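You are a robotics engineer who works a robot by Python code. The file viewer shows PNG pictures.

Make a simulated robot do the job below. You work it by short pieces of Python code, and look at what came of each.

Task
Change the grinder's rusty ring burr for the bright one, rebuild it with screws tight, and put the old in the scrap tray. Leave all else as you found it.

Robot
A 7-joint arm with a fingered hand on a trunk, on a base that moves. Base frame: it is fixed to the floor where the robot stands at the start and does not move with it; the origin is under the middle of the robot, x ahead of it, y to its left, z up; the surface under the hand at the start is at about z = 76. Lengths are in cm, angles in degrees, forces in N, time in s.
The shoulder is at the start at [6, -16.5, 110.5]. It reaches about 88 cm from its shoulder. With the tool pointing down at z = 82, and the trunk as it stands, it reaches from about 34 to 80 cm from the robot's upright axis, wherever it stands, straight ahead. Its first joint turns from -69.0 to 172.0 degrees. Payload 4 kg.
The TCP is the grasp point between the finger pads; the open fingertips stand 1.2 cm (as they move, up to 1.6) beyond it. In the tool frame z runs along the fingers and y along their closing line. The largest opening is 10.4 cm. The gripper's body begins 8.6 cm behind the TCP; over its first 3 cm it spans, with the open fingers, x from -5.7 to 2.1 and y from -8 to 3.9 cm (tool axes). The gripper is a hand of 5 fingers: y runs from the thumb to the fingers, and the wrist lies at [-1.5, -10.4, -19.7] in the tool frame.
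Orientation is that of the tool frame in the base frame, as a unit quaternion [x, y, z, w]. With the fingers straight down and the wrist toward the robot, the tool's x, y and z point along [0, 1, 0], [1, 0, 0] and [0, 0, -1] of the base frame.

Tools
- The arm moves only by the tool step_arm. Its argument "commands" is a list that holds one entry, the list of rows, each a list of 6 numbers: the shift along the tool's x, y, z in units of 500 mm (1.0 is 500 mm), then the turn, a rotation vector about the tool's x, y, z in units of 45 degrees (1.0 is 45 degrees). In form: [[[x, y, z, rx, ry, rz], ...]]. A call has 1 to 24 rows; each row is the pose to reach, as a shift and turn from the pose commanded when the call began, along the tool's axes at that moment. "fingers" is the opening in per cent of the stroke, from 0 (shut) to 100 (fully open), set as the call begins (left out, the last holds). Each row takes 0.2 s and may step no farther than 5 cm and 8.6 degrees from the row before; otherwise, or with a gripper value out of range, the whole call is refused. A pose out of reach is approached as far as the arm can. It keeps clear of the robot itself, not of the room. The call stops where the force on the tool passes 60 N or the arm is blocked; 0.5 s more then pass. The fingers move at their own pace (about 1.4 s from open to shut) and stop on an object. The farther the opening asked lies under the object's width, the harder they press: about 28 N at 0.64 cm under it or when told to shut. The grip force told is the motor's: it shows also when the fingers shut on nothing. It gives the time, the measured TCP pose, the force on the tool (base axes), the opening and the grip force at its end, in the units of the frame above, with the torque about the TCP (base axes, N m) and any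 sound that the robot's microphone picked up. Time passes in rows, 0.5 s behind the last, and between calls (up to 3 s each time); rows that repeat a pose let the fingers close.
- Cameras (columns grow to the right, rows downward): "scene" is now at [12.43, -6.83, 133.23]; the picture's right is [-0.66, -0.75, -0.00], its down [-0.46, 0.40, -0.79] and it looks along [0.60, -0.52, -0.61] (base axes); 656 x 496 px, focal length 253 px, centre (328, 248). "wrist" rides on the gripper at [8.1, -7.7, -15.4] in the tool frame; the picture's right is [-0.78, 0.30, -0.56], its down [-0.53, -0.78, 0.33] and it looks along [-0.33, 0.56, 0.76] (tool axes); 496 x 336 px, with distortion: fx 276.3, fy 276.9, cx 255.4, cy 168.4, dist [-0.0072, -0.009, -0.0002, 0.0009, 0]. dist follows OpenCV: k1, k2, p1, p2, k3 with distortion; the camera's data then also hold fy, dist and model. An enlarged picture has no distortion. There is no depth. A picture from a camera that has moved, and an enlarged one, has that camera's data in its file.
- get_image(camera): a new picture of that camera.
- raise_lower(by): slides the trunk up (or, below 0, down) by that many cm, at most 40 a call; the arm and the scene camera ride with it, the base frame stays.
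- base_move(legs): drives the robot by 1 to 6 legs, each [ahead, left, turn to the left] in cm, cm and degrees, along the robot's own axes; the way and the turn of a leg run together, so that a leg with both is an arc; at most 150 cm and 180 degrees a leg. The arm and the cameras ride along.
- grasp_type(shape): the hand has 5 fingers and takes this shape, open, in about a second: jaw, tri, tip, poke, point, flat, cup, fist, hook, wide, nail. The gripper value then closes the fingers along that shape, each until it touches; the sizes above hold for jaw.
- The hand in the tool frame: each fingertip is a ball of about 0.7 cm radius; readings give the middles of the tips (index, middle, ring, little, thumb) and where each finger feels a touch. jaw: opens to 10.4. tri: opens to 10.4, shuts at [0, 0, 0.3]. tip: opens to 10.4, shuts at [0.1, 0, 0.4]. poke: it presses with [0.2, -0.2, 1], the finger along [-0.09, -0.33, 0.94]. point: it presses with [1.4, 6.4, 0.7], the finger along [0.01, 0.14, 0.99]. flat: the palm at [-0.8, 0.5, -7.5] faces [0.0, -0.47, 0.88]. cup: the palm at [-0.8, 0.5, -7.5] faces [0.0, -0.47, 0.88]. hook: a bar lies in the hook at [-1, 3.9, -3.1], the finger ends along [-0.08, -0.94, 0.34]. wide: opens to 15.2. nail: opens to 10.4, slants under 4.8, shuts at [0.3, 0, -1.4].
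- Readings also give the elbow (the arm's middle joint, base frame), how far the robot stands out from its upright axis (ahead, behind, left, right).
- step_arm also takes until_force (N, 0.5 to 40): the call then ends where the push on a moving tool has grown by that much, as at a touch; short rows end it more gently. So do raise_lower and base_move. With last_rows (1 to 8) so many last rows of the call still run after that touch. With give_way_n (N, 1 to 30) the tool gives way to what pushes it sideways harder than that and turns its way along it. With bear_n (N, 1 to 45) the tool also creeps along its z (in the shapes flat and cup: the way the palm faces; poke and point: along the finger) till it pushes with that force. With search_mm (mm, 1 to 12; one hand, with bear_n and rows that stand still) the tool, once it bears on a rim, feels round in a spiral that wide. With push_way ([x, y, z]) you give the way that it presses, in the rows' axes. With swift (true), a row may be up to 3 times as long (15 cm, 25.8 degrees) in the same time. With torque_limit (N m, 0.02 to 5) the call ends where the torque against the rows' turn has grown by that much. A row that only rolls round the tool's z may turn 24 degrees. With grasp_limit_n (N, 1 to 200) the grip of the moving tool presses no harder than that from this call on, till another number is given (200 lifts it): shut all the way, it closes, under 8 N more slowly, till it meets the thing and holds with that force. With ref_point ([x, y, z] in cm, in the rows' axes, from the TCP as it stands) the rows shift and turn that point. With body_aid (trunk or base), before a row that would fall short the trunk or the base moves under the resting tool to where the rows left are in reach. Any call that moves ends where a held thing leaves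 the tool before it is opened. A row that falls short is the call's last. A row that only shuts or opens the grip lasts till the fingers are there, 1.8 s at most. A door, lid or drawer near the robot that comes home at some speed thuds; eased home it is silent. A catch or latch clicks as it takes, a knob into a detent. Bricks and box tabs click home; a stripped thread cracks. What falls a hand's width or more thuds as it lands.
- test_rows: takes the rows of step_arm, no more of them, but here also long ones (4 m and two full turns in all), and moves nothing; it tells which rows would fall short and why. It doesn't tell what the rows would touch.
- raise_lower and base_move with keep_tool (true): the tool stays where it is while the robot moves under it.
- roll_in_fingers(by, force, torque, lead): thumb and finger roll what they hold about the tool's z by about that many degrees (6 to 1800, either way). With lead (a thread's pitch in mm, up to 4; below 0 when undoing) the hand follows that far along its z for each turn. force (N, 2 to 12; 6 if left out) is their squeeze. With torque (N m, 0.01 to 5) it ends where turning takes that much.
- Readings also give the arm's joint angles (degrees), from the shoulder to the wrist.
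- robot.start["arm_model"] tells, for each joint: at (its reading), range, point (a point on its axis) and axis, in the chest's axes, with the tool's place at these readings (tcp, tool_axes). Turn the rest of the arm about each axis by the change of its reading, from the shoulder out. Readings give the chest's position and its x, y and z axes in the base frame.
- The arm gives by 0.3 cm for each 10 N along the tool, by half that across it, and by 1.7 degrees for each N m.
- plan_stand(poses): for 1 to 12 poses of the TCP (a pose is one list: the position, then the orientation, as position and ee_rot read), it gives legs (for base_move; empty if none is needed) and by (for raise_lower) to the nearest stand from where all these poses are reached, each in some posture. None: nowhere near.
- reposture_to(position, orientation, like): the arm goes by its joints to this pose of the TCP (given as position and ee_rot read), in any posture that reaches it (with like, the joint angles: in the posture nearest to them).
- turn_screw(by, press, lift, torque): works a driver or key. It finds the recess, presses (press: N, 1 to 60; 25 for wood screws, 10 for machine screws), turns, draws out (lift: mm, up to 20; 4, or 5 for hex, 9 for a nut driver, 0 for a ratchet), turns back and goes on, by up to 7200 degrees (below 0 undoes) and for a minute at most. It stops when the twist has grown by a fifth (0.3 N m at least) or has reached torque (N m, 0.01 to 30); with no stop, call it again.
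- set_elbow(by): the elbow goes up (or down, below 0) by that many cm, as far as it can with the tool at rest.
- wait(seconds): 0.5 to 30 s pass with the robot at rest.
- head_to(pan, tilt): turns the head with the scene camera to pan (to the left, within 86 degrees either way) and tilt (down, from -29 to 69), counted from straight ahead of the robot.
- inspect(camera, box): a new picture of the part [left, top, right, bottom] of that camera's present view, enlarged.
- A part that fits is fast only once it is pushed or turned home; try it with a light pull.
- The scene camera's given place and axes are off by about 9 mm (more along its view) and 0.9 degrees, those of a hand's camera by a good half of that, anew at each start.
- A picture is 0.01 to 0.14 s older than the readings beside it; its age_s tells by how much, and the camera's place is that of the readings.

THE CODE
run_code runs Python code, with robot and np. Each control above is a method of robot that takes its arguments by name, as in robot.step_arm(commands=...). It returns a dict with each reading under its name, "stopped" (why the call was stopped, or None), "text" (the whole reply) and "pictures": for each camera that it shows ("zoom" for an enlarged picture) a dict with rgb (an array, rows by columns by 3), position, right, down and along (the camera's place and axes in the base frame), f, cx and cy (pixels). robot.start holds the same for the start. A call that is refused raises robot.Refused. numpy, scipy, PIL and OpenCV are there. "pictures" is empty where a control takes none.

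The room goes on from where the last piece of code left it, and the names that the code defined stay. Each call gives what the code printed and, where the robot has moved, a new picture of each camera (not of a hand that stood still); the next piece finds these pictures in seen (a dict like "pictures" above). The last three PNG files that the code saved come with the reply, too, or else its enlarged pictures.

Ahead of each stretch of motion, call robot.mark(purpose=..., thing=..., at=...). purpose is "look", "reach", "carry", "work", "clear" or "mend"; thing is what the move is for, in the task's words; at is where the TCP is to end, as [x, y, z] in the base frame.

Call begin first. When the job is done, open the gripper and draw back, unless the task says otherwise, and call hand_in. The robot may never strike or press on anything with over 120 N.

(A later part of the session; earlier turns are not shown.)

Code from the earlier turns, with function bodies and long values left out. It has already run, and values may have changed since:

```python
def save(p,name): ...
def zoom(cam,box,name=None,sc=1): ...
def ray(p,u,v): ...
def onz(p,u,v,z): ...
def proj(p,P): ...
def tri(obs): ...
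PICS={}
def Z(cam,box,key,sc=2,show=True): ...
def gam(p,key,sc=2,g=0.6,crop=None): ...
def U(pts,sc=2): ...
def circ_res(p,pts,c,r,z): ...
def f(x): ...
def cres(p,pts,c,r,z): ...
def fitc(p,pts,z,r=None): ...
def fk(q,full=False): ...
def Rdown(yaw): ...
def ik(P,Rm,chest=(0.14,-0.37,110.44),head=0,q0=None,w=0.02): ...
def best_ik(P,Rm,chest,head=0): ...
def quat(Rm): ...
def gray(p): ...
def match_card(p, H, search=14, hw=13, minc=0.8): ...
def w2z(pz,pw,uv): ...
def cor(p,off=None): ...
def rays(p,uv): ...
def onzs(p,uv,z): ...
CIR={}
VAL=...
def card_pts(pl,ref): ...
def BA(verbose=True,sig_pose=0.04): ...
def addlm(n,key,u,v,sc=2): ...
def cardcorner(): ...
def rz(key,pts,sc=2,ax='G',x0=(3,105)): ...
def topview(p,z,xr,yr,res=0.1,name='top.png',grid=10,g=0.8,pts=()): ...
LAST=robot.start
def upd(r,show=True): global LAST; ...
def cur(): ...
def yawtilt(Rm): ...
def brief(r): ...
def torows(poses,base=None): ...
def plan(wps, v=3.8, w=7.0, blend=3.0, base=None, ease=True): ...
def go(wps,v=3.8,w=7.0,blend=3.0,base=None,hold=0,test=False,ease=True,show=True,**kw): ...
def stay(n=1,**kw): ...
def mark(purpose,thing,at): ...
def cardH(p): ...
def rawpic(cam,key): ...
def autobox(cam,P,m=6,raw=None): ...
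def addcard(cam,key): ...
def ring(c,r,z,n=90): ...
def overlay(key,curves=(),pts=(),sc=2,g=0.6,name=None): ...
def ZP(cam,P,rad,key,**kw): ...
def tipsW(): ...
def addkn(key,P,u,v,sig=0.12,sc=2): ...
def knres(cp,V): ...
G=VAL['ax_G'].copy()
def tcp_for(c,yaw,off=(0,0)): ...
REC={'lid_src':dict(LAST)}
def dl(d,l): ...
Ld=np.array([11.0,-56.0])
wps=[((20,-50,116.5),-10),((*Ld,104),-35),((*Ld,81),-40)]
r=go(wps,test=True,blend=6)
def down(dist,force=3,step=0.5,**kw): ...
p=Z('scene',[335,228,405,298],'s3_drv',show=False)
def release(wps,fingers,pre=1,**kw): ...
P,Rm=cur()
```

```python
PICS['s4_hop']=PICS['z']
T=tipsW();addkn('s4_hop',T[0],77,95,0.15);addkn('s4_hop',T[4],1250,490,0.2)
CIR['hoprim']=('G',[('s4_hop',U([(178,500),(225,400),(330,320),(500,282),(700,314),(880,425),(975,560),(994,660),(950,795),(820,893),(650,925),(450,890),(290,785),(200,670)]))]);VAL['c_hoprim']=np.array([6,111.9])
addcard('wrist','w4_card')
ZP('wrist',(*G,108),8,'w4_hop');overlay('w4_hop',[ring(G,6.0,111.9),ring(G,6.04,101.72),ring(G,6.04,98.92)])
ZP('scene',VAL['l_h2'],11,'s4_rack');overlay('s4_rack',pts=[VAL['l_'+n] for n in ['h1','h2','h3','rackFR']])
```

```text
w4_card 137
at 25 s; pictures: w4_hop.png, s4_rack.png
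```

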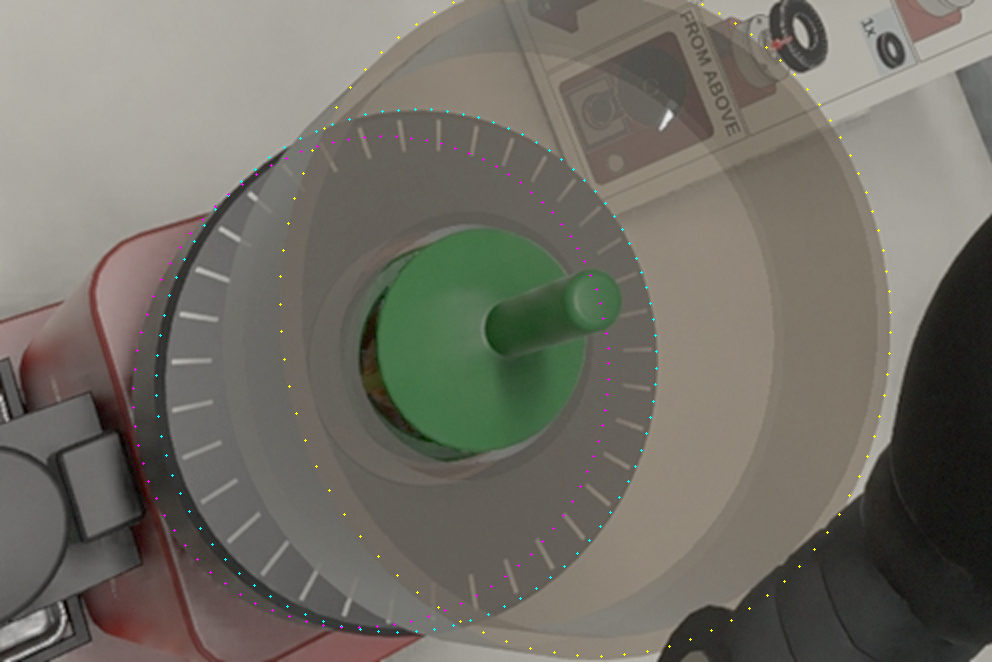

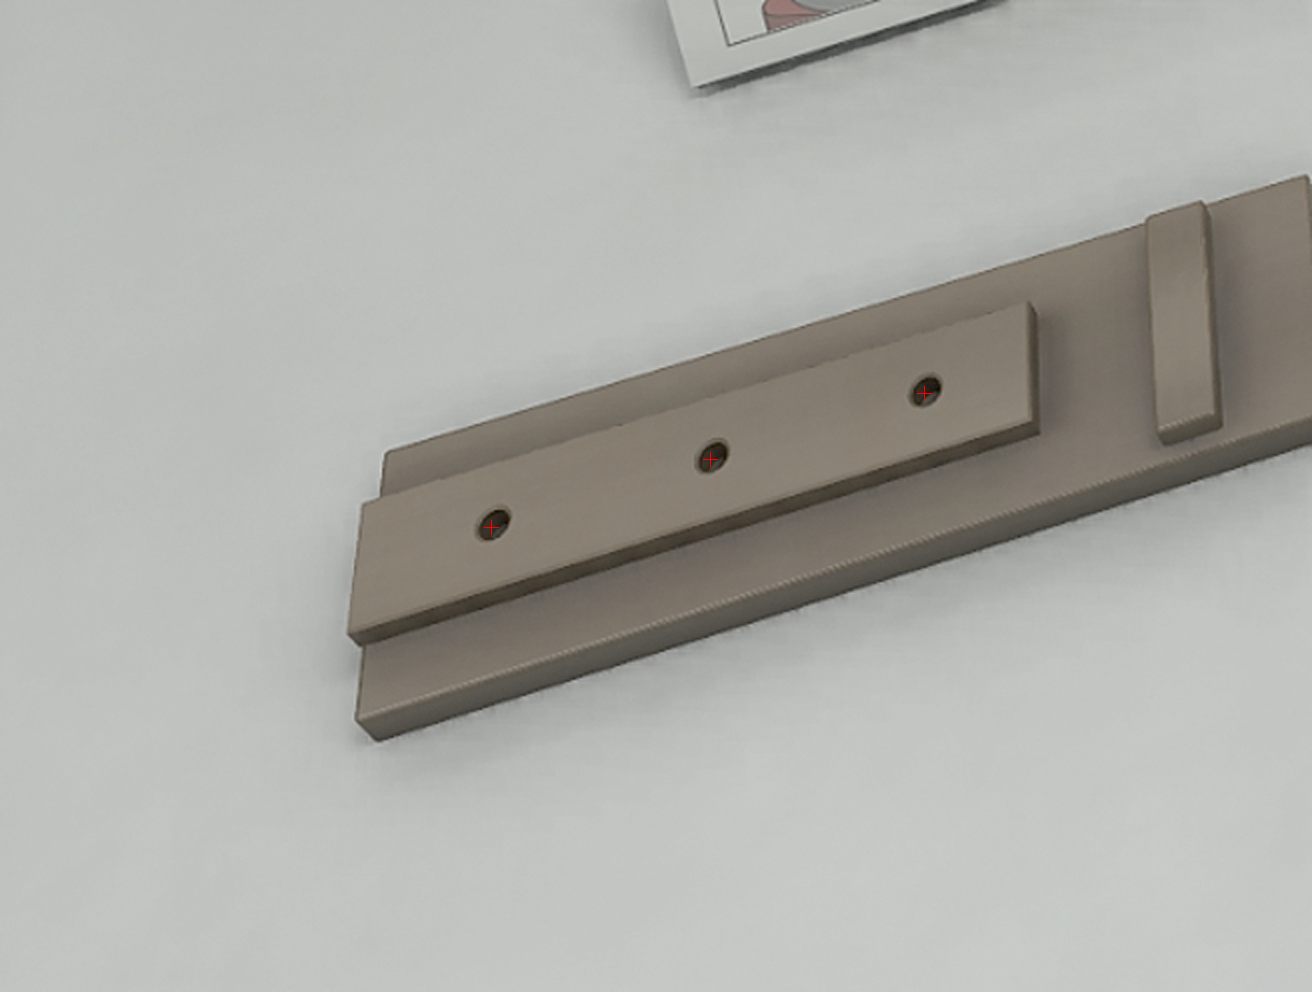

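```python
for n,a in [('h1',(494,524)),('h2',(712,457)),('h3',(926,390))]: addlm(n,'s4_rack',*a)
CIR['hoprim'][1].append(('w4_hop',U([(440,8),(740,28),(820,105),(872,205),(891,330),(878,430),(640,656),(560,655)])))
CIR['coltop'][1].append(('w4_hop',U([(420,110),(520,134),(600,200),(657,340),(640,470),(560,582),(470,626)])))
BA()
G=VAL['ax_G'].copy()
Ph=tcp_for((*G,112.2),20,(-0.5,0.0))
go([(Ph,20)],v=2.0,fingers=86)
ZP('scene',(*G,113),9,'z');overlay('z',[ring(G,*VAL['c_hoprim'])],tipsW())
```

```text
scene [ 0.1   0.09  0.1  -1.41 -0.54 -0.57] +- [0.13 0.1  0.18 0.08 0.12 0.1 ]
wrist [ 0.21  0.03 -1.2   0.13 -0.13 -0.18] +- [0.08 0.09 0.16 0.09 0.08 0.11]
card [-0.39 -0.62 18.  ] +- [0.01 0.01 0.56]
zt [75.86] +- [0.25]
ax_G [ 30.89 -37.08] +- [0.08 0.08]
c_lidtop [  6.05 112.28] +- [0.03 0.09]
c_coltop [  6.09 101.64] +- [0.03 0.1 ]
c_colbot [ 6.07 98.81] +- [0.04 0.13]
c_knobbot [  1.18 112.32] +- [0.05 0.1 ]
c_hoprim [  6.02 111.88] +- [0.03 0.11]
l_h1 [57.04  3.08 77.76] +- [0.17 0.15 0.2 ]
l_h2 [55.5  -0.61 77.77] +- [0.16 0.14 0.2 ]
l_h3 [53.94 -4.32 77.78] +- [0.16 0.13 0.21]
l_rackFR [ 48.82 -10.26  75.86] +- [0.14 0.13 0.23]
{'ps': 1.3, 'pw': 1.3, 'zt': 0.1, 'card_w0_card': 0.1, 'card_w1_card': 0.1, 'card_s1_card': 0.0, 'card_s2_card': 0.0, 'card_w4_card': 0.1, 'l_h1_s0_rack': 0.2, 'l_h1_w0_rack': 0.2, 'l_h1_w1_rack': 0.5, 'l_h1_s4_rack': 0.3, 'l_h2_s0_rack': 0.0, 'l_h2_w0_rack': 0.1, 'l_h2_w1_rack': 0.3, 'l_h2_s4_rack': 0.3, 'l_h3_s0_rack': 0.2, 'l_h3_w0_rack': 0.3, 'l_h3_w1_rack': 0.3, 'l_h3_s4_rack': 0.2, 'l_rackFR_s0_rack': 0.5, 'l_rackFR_w0_rack': 0.4, 'l_rackFR_w1_rack': 0.9, 't_rackFR': 0.0, 'c_lidtop_s0_lid': 0.9, 'c_lidtop_w0_lid': 0.5, 'c_lidtop_w1_lid': 0.4, 'c_lidtop_s1_tips': 0.4, 'c_coltop_s0_col': 0.3, 'c_coltop_w0_lid': 0.3, 'c_coltop_w4_hop':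 0.9, 'c_colbot_s0_col': 0.4, 'c_colbot_w0_lid': 0.4, 'c_colbot_w1_lid': 1.1, 'c_knobbot_s0_lid': 0.2, 'c_knobbot_s1_tips': 0.3, 'c_knobbot_w1_lid': 0.4, 'c_hoprim_s4_hop': 0.2, 'c_hoprim_w4_hop': 0.2, 'kn0': 0.5, 'kn1': 1.0, 'kn2': 0.2, 'kn3': 0.4, 'kn4': 0.4, 'kn5': 0.2, 'kn6': 0.3}
t 26.5 P [30.93, -36.59, 112.07] yaw/tilt (np.float64(20.2), array([0.13, 0.19])) F [0.7, 0.2, 0.7] T [0.04, 0.0, 0.02] w 12.96 ff 0.1 stop None
   tips [[0.6, 7.11, -0.52], [-1.03, 7.22, -0.37], [-2.78, 7.3, -0.8], [-4.3, 7.02, -2.98], [0.0, -7.33, -0.57]] q [-41.8, 53.2, 66.1, 134.7, 86.8, -83.9, -7.5] elb [-5.97, -44.49, 116.04] chest [0.0, -0.48, 130.53]
    {"joints allow a turn about the tool's z of": [30.0, -190.0]}
at 26 s; pictures: scene, wrist, z.png
```

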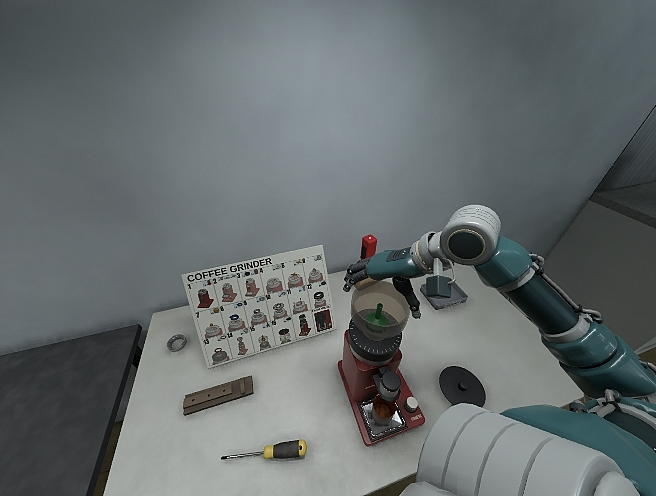

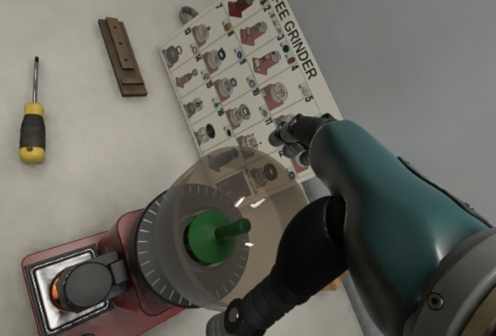

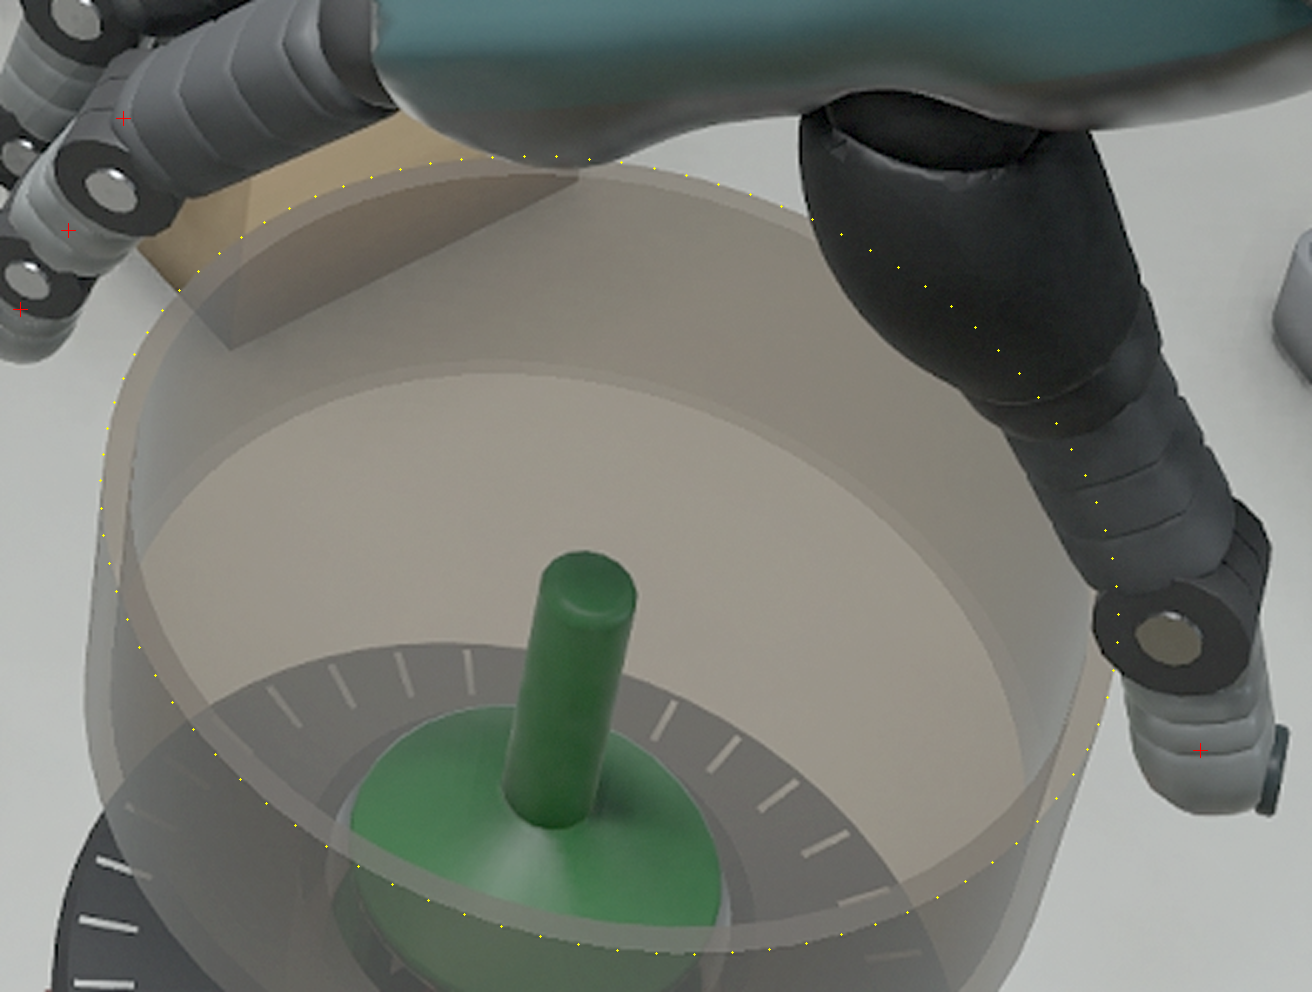

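```python
Ph=tcp_for((*G,110.6),20,(-0.5,0.0))
go([(Ph,20)],v=0.8,fingers=89)
stay(1,fingers=0,grasp_limit_n=16)
REC['hop_src']=dict(LAST)
```

```text
t 27.7 P [30.72, -36.6, 110.56] yaw/tilt (np.float64(19.7), array([-0.23, -0.12])) F [0.4, 0.9, -0.1] T [0.01, 0.01, -0.01] w 13.54 ff 0.1 stop None
   tips [[0.59, 7.39, -0.68], [-1.11, 7.55, -0.58], [-2.79, 7.54, -1.02], [-4.43, 7.08, -2.97], [0.04, -7.59, -0.82]] q [-42.5, 51.6, 64.1, 135.0, 84.5, -82.6, -8.3] elb [-6.66, -44.27, 115.14] chest [0.01, -0.49, 130.52]
    {"joints allow a turn about the tool's z of": [30.0, -190.0]}
t 28.9 P [30.74, -36.56, 110.59] yaw/tilt (np.float64(19.7), array([-0.23, -0.12])) F [0.3, 0.6, 0.4] T [-0.03, -0.03, 0.0] w 12.27 ff 13.6 stop None
   tips [[0.55, 6.76, -0.26], [-1.13, 6.18, 0.25], [-2.79, 6.17, -0.15], [-4.35, 5.49, -1.74], [0.01, -7.19, -0.53]] q [-42.4, 51.6, 64.2, 135.1, 84.5, -82.6, -8.3] elb [-6.75, -44.44, 115.47] chest [0.03, -0.48, 130.52]
    {'mean force': [0.13, 0.31, 0.58], 'touch': [None, [-0.97, 5.72, 0.26], None, None, [-0.21, -6.24, -1.38]], "joints allow a turn about the tool's z of": [30.0, -190.0]}
at 29 s; pictures: scene, wrist
```

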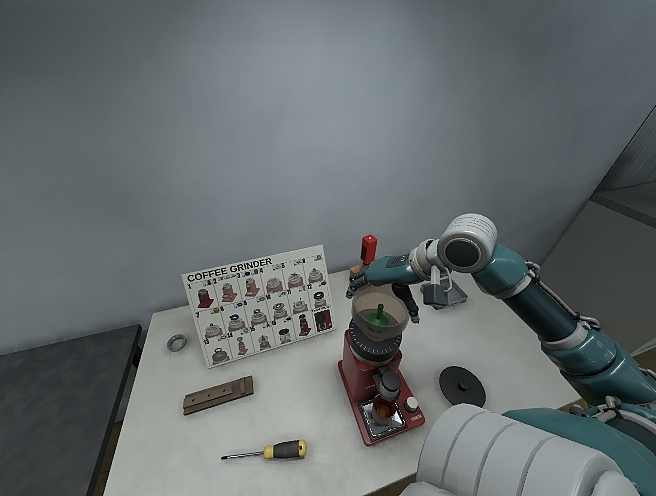

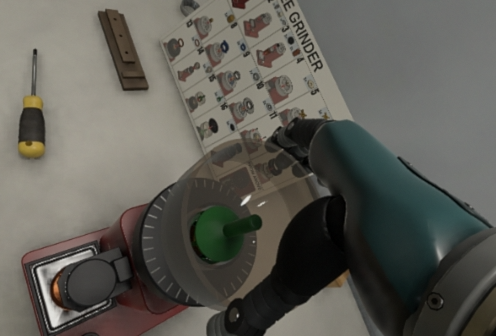

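```python
ZP('scene',(*G,110),10,'z');overlay('z',[ring(G,*VAL['c_hoprim'])],tipsW())
ZP('wrist',(*G,110),9,'z2');overlay('z2',[ring(G,*VAL['c_hoprim'])],tipsW())
r=robot.get_image(camera='wrist');print(r['text'])
```

```text
taken
at 29 s; pictures: z.png, z2.png
```

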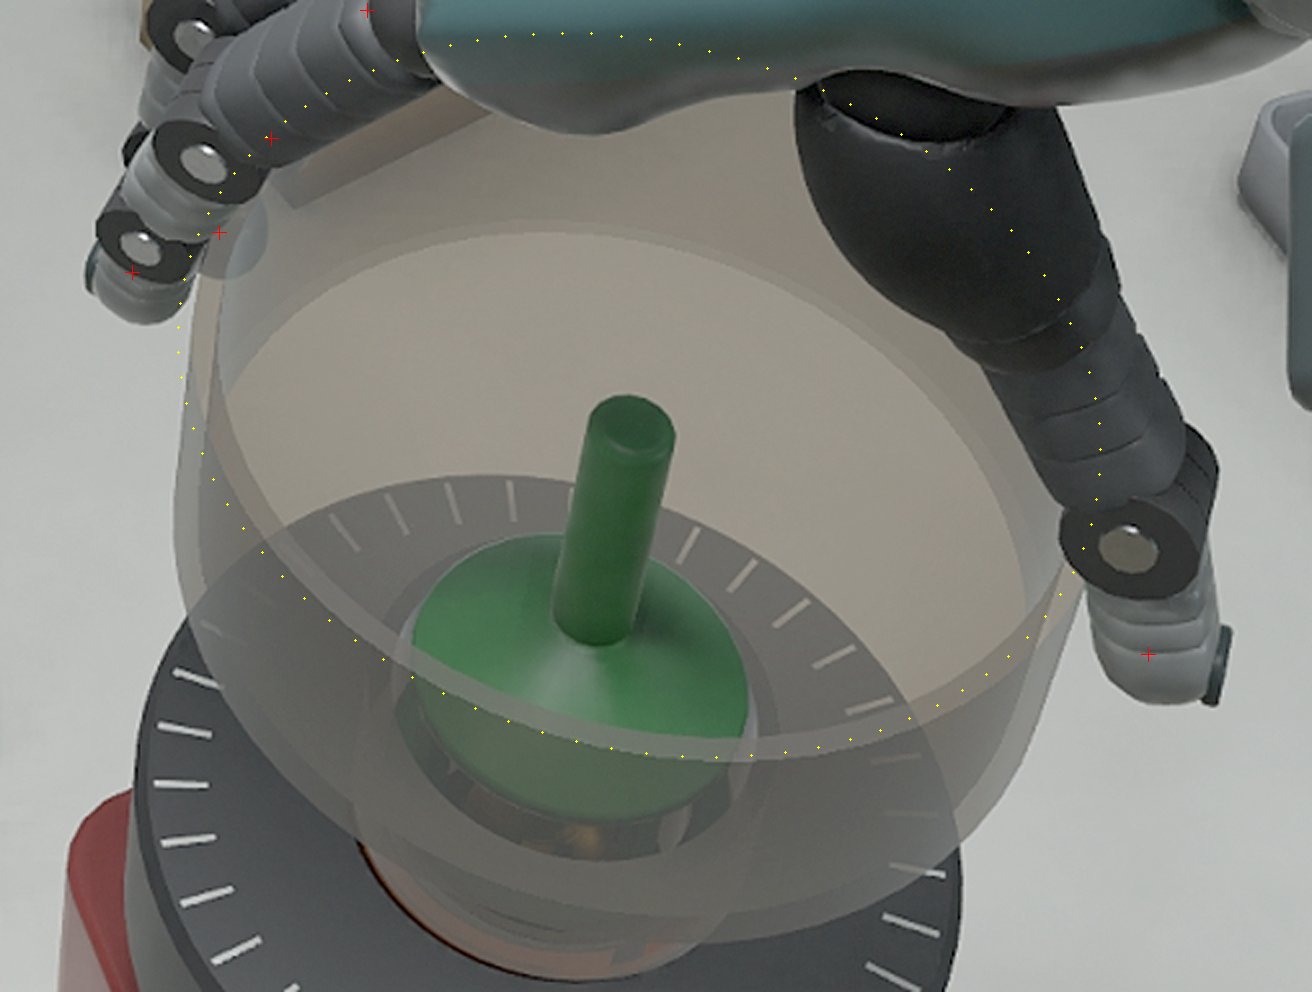

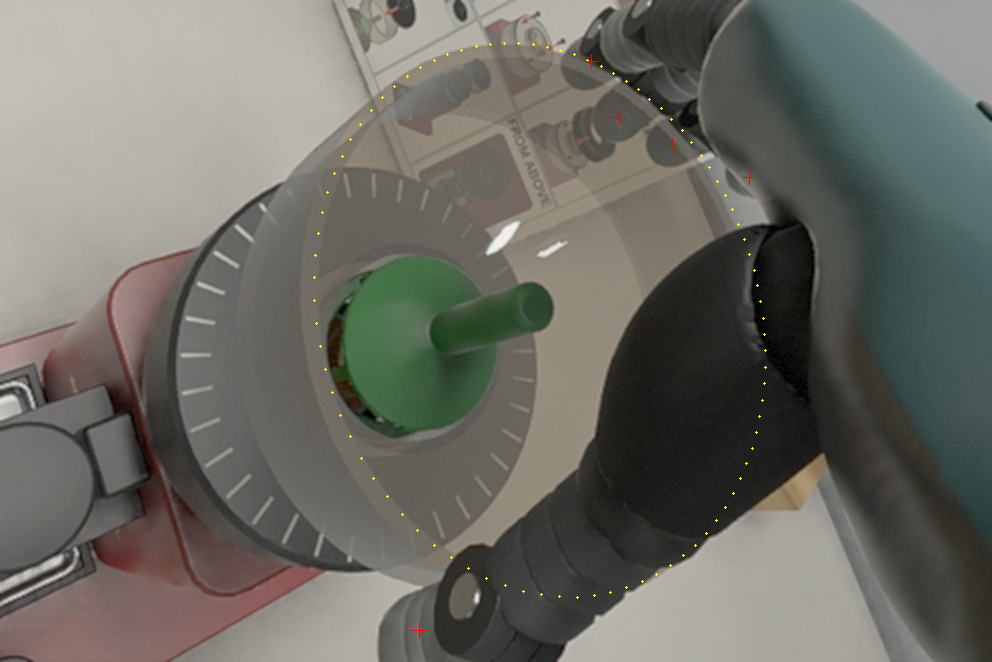

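```python
mark('carry','hopper',(17,-76,87))
P,Rm=cur()
ps=[(P,Rm),(P+[0,0,0.2],Rm),(P+[0,0,0.5],Rm),(P+[0,0,0.8],Rm)]
upd(robot.step_arm(commands=[torows(ps)],fingers=0,grasp_limit_n=22))
ZP('scene',(*G,107),10,'z');overlay('z',[ring(G,VAL['c_hoprim'][0],VAL['c_hoprim'][1]+0.8)],tipsW())
```

```text
t 30.2 P [30.65, -36.81, 111.34] yaw/tilt (np.float64(19.79), array([-0.64, -0.11])) F [-2.0, 0.4, -2.5] T [-0.03, 0.21, 0.01] w 11.13 ff 21.8 stop None
   tips [[0.58, 6.53, -0.07], [-1.15, 6.4, 0.16], [-2.79, 6.19, -0.03], [-4.35, 5.49, -1.74], [0.2, -6.39, -0.06]] q [-42.1, 52.5, 65.2, 134.9, 85.5, -83.8, -7.6] elb [-6.25, -44.12, 115.78] chest [-0.02, -0.52, 130.52]
    {'touch': [[0.52, 5.97, -1.34], [-1.12, 5.97, 0.39], [-2.5, 5.67, -0.14], None, [0.06, -5.83, -1.12]], "joints allow a turn about the tool's z of": [30.0, -190.0]}
at 30 s; pictures: scene, wrist, z.png
```

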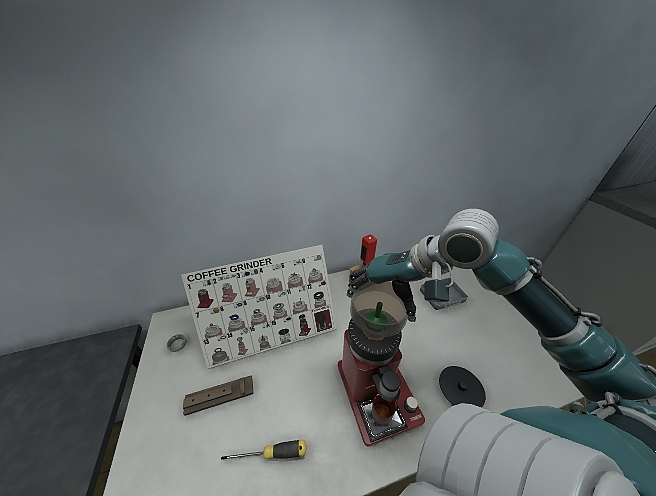

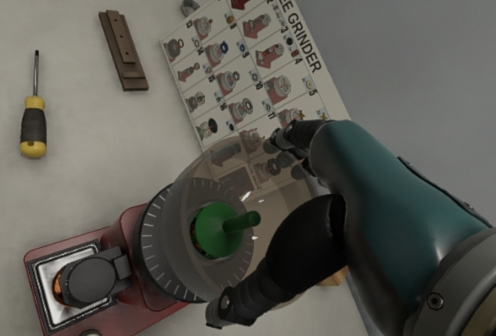

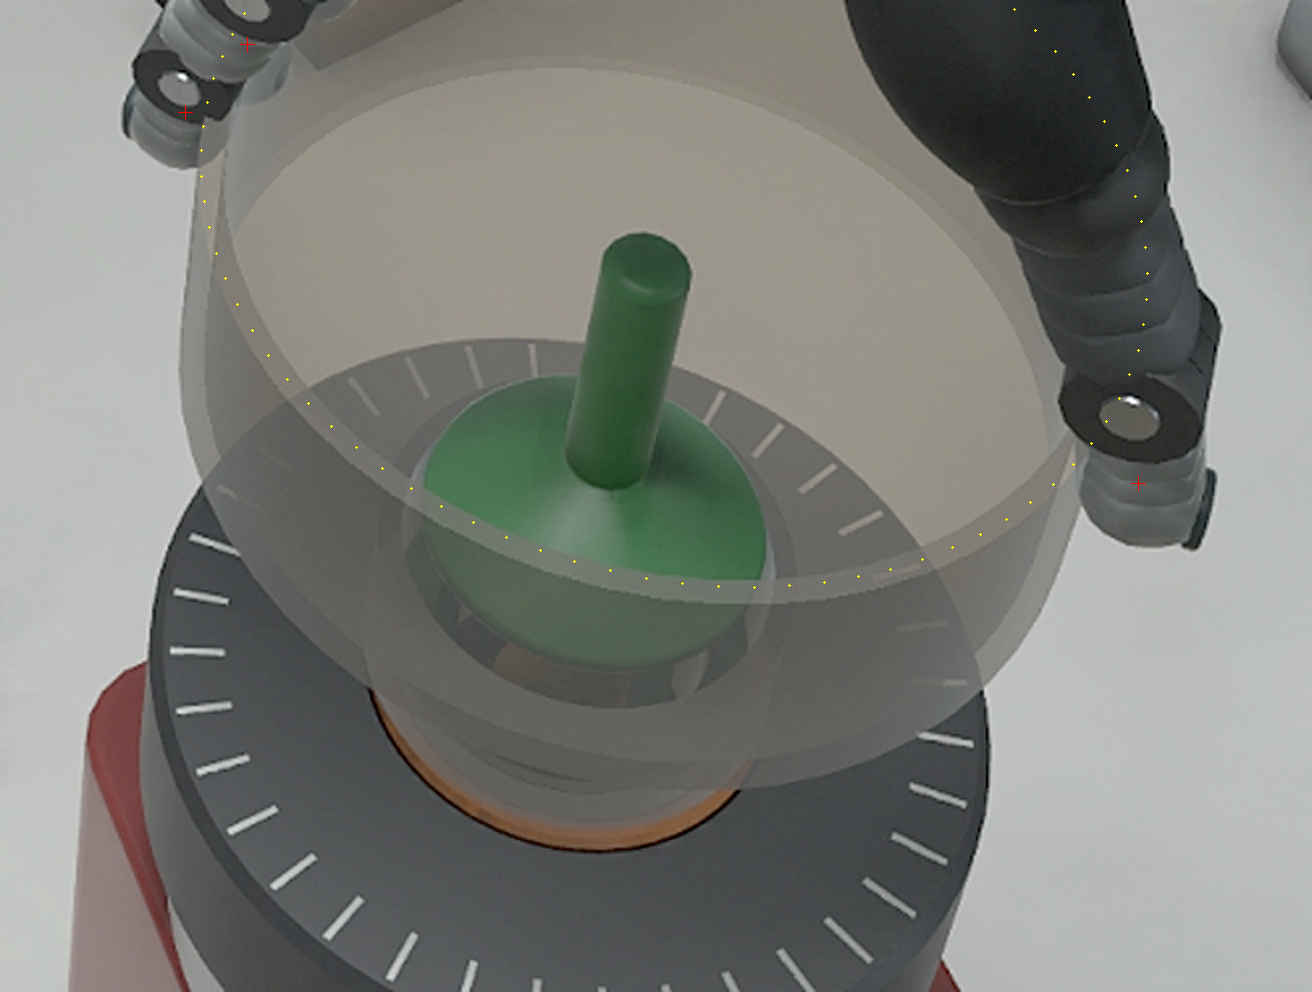

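```python
P,Rm=cur()
go([(P+[-0.1,0,0.5],Rm),(P+[-0.1,0,3.8],Rm)],v=0.9,blend=0.3)
ZP('scene',(*G,104),9,'z');gam(PICS['z'],'z')
ZP('wrist',(*G,106),9,'z2');gam(PICS['z2'],'z2')
```

```text
t 31.8 P [30.7, -36.78, 115.28] yaw/tilt (np.float64(19.7), array([-0.23, -0.12])) F [-0.3, -0.5, -1.7] T [0.02, -0.01, -0.01] w 11.09 ff 22.4 stop None
   tips [[0.74, 6.55, -0.11], [-0.94, 6.44, 0.29], [-2.68, 6.12, -0.03], [-4.35, 5.49, -1.74], [0.04, -6.48, -0.05]] q [-39.8, 56.4, 70.7, 134.3, 90.6, -88.7, -4.2] elb [-4.39, -45.85, 116.71] chest [0.04, -0.51, 130.52]
    {'touch': [[0.68, 5.91, -1.28], [-0.99, 6.05, 0.28], [-2.48, 5.77, 0.02], None, [-0.06, -5.77, -1.08]], "joints allow a turn about the tool's z of": [30.0, -190.0]}
at 32 s; pictures: scene, wrist, z.png, z2.png
```

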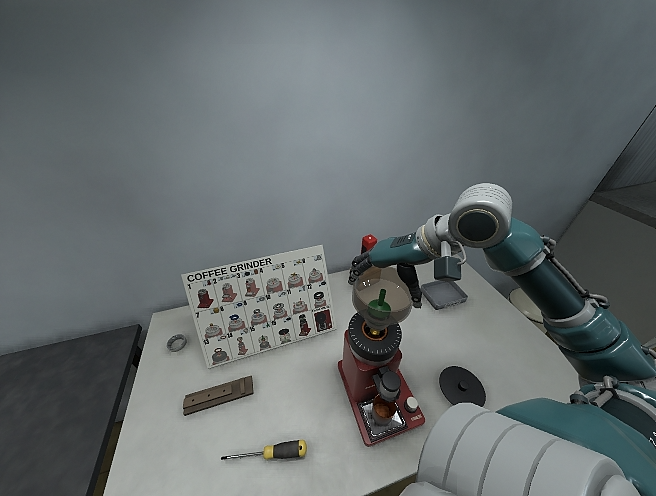

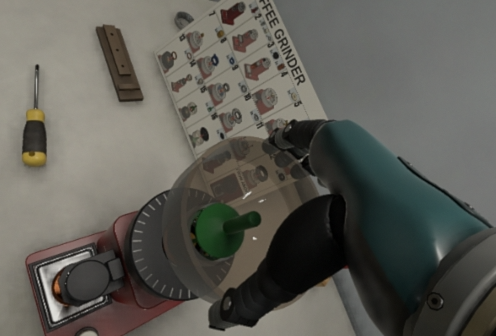

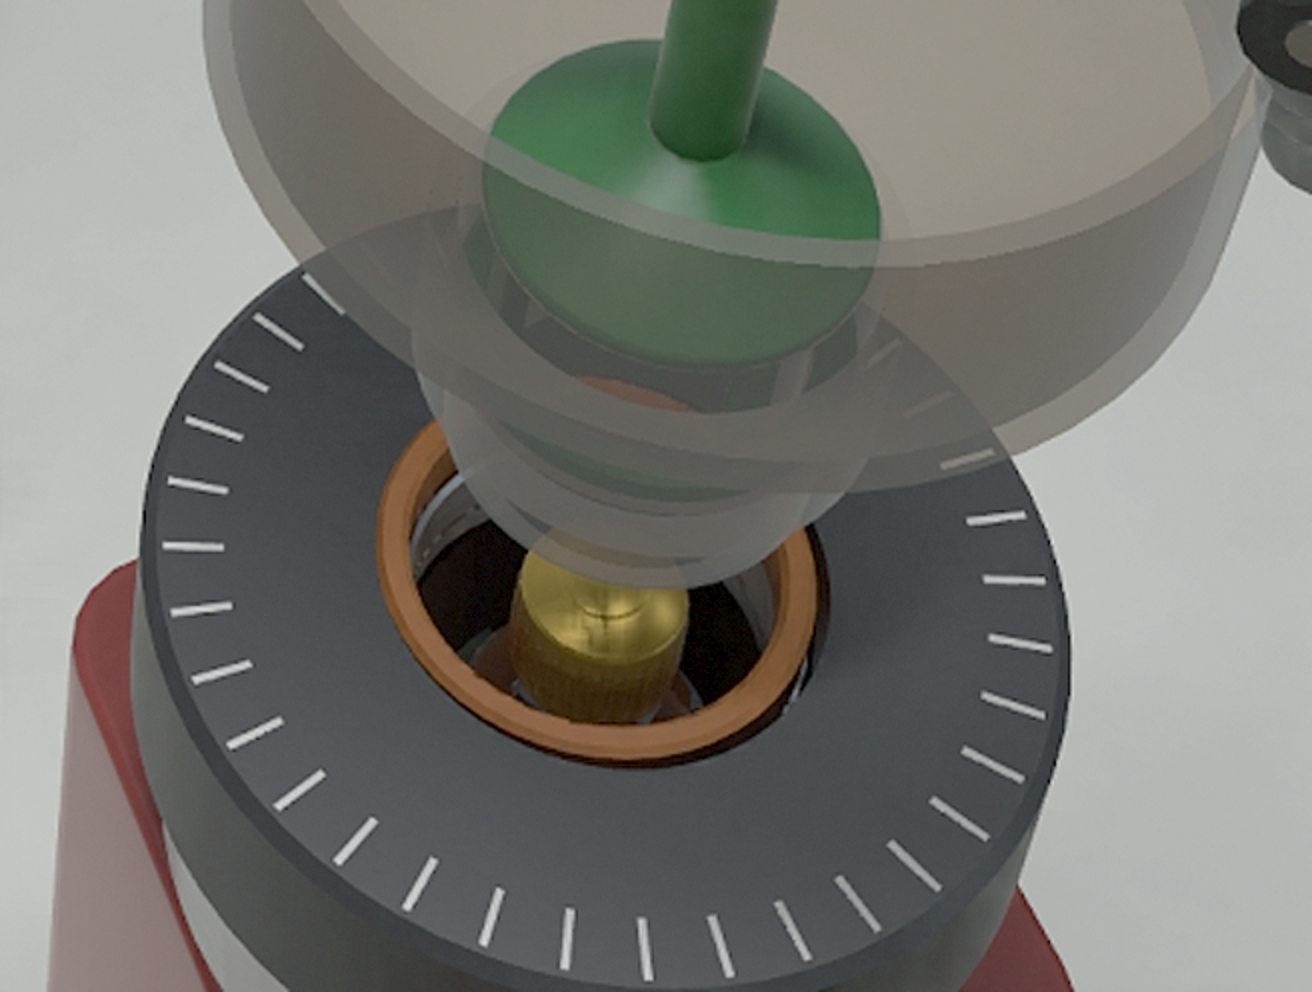

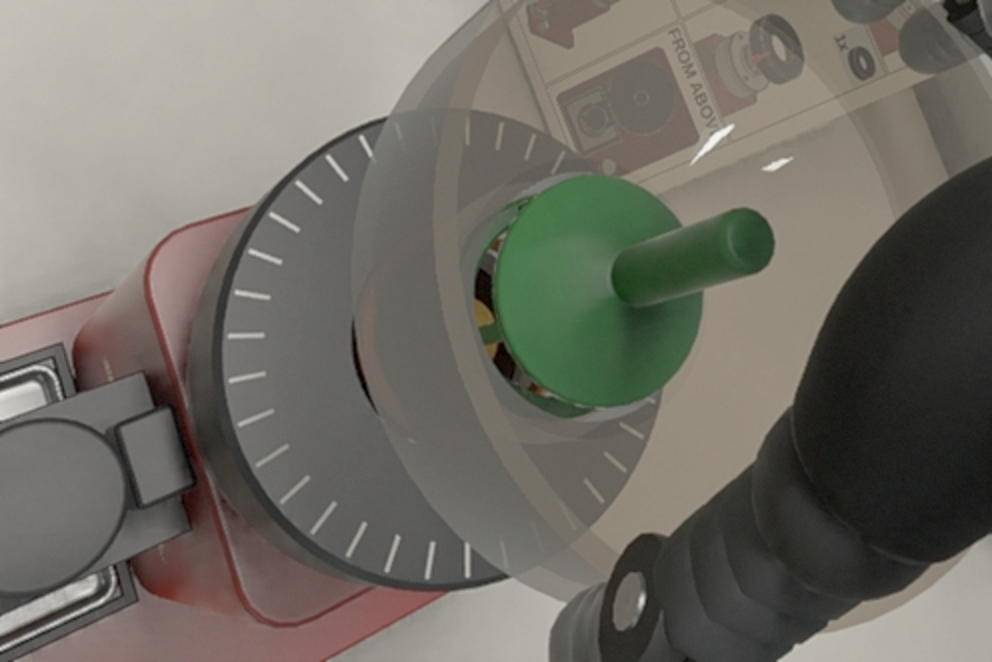

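```python
REC['hop_up']=dict(LAST)
PICS['hop_up_s']=PICS['z'];PICS['hop_up_w']=PICS['z2']
Hd=np.array([16.5,-76.0])
wps=[((26,-52,115.5),-5),((*Hd,104),-48),((*Hd,89.5),-50)]
r=go(wps,test=True,blend=7,v=3.2,w=6)
if 'every row is in reach' in r['text']:
    mark('carry','hopper',(*Hd,86.3))
    go(wps,blend=7,v=3.2,w=6)
    ZP('scene',(*Hd,84),10,'z');gam(PICS['z'],'z')
    ZP('wrist',(*Hd,83),9,'z2');gam(PICS['z2'],'z2')
    ZP('scene',(*G,101),7,'s5_col');gam(PICS['s5_col'],'s5_col')
```

```text
20 rows: every row is in reach
fingertips at the last pose, as now bent (base frame): [[21.2, -80.5, 89.6], [19.8, -81.5, 89.2], [18.3, -82.3, 89.5], [16.7, -82.9, 91.3], [12.3, -71.0, 89.6]]
t 36.8 P [16.53, -75.96, 89.78] yaw/tilt (np.float64(-49.65), array([-0.04,  0.11])) F [-0.3, 0.2, -1.0] T [-0.01, -0.01, 0.0] w 11.06 ff 21.8 stop None
   tips [[0.59, 6.36, -0.15], [-1.04, 6.24, 0.35], [-2.69, 5.93, 0.02], [-4.35, 5.49, -1.74], [0.12, -6.6, -0.05]] q [-32.0, 40.8, 65.3, 71.1, 52.7, -56.9, -12.0] elb [-6.26, -40.14, 109.15] chest [-0.05, -0.61, 130.63]
    {'touch': [[0.62, 6.0, -1.24], [-0.94, 5.92, 0.38], [-2.42, 5.63, 0.0], None, [0.1, -5.86, -1.02]], "joints allow a turn about the tool's z of": [130.0, -60.0]}
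at 37 s; pictures: scene, wrist, z.png, z2.png, s5_col.png
```

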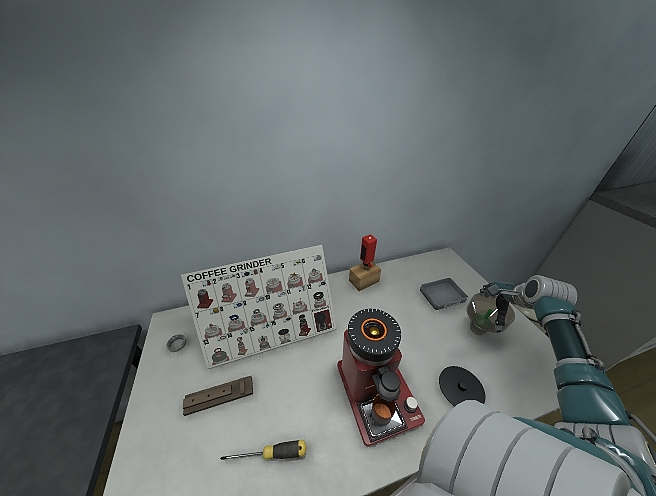

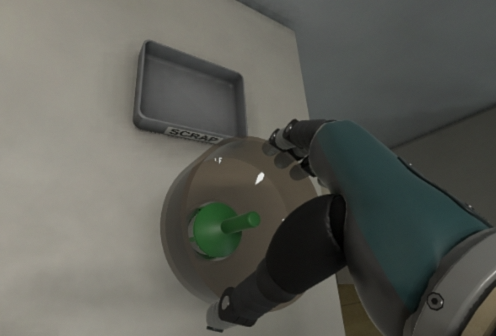

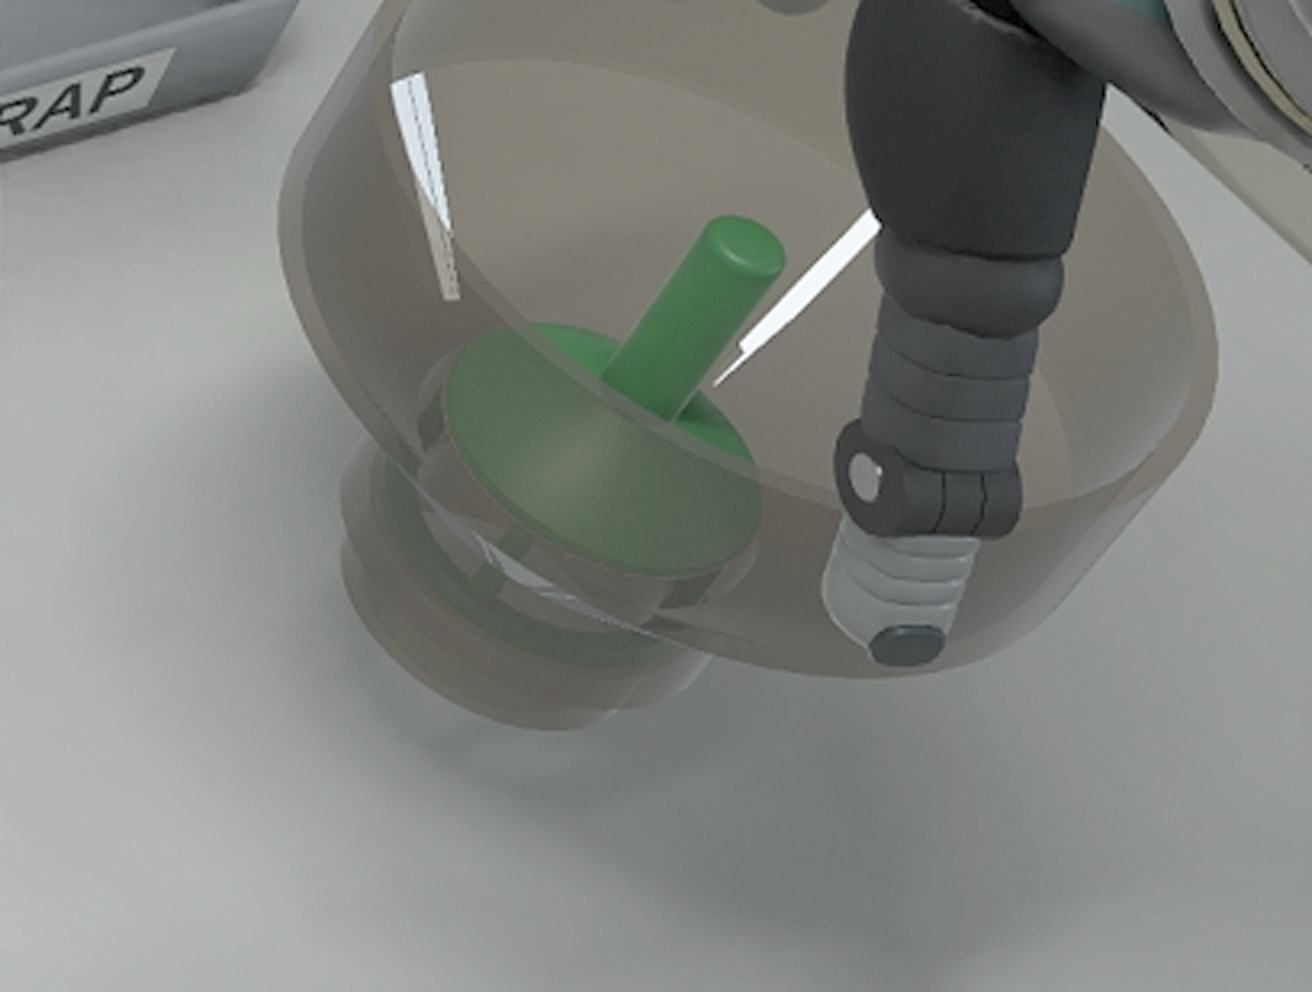

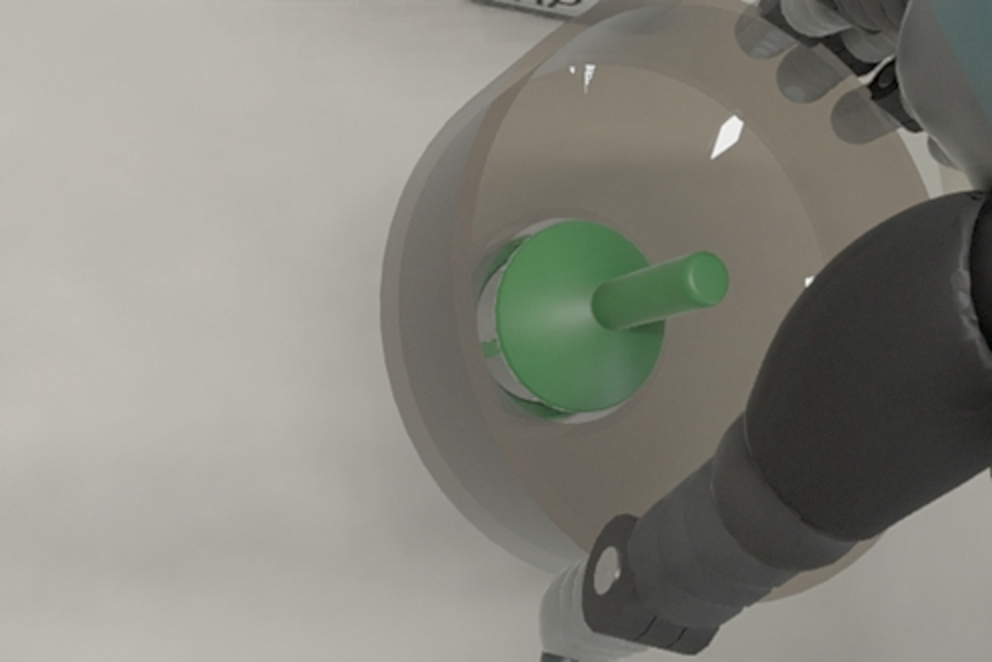

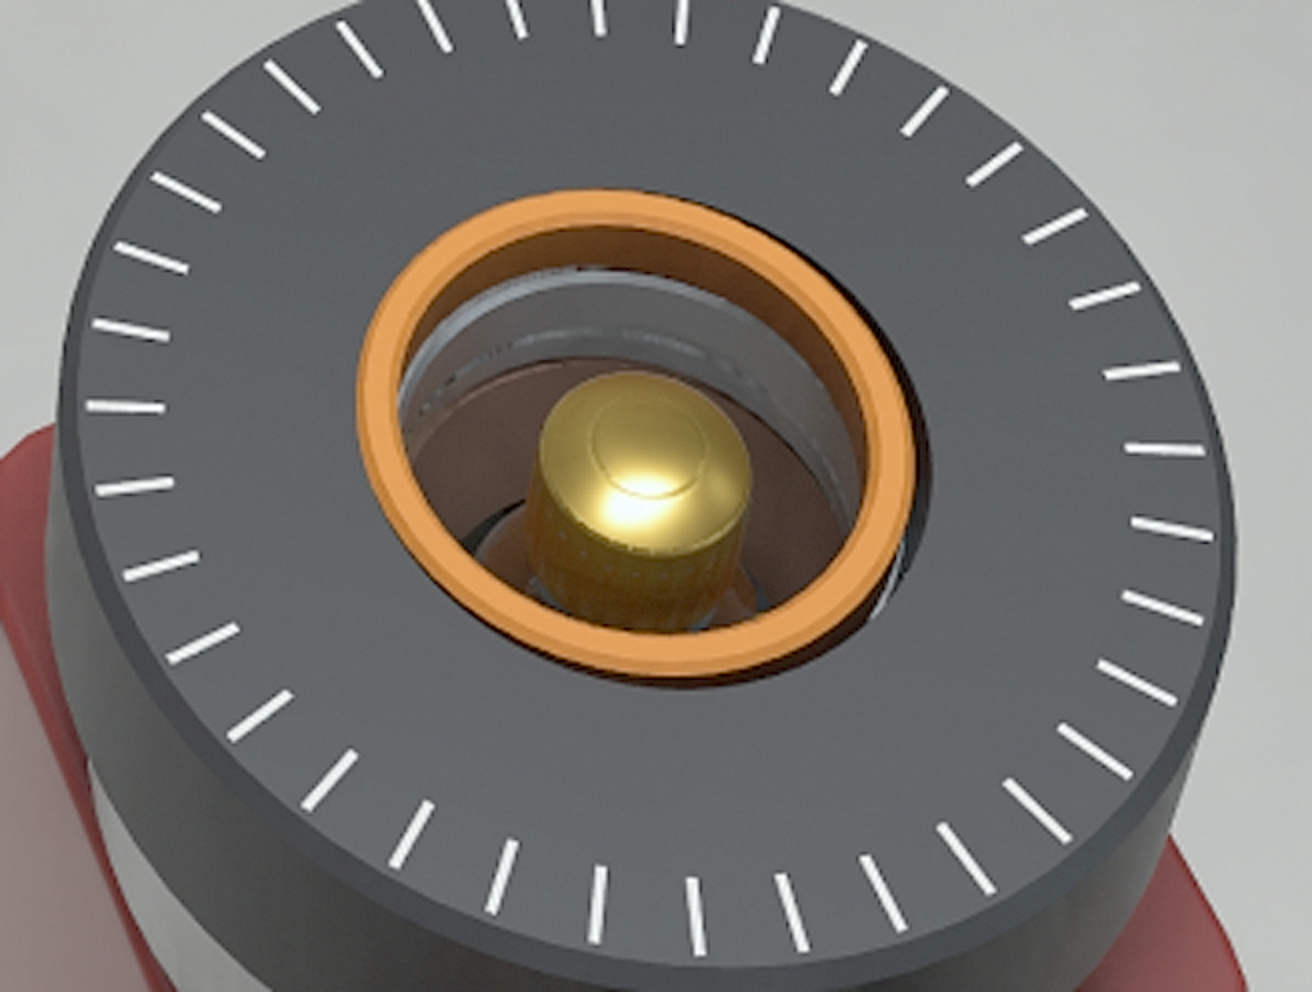

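```python
PICS['hop_mid_s']=PICS['z'];PICS['hop_mid_w']=PICS['z2']
down(4.4,3,0.4)
REC['hop_dst']=dict(LAST)
P,Rm=cur();hc=P+Rm@np.array([-0.5,0,0])
ZP('scene',(*hc[:2],82),10,'z');overlay('z',[ring(hc,6.02,P[2]+1.25),ring(hc,2.25,75.95,40),ring(hc,2.85,P[2]+1.25-10.25,40)])
```

```text
t 39.1 P [16.31, -75.92, 86.71] yaw/tilt (np.float64(-49.65), array([-0.19,  0.18])) F [-0.2, -0.4, 0.5] T [0.04, 0.06, -0.02] w 11.06 ff 21.8 stop stopped in row 9: the force on the tool changed by as much as was asked; the commanded pose now lies on the row's line, as far along as the tool got
   tips [[0.59, 6.36, -0.15], [-1.04, 6.24, 0.35], [-2.69, 5.93, 0.02], [-4.35, 5.49, -1.74], [0.12, -6.6, -0.05]] q [-29.6, 40.2, 62.8, 66.8, 52.8, -53.4, -14.7] elb [-5.48, -39.85, 108.18] chest [-0.05, -0.57, 130.62]
    {'touch': [[0.53, 5.98, -1.22], [-1.01, 5.86, 0.33], [-2.46, 5.5, 0.06], None, [0.05, -5.83, -0.97]], "joints allow a turn about the tool's z of": [130.0, -50.0], 'stopped in row 9': "the force on the tool changed by as much as was asked; the commanded pose now lies on the row's line, as far along as the tool got"}
at 39 s; pictures: scene, wrist, z.png
```

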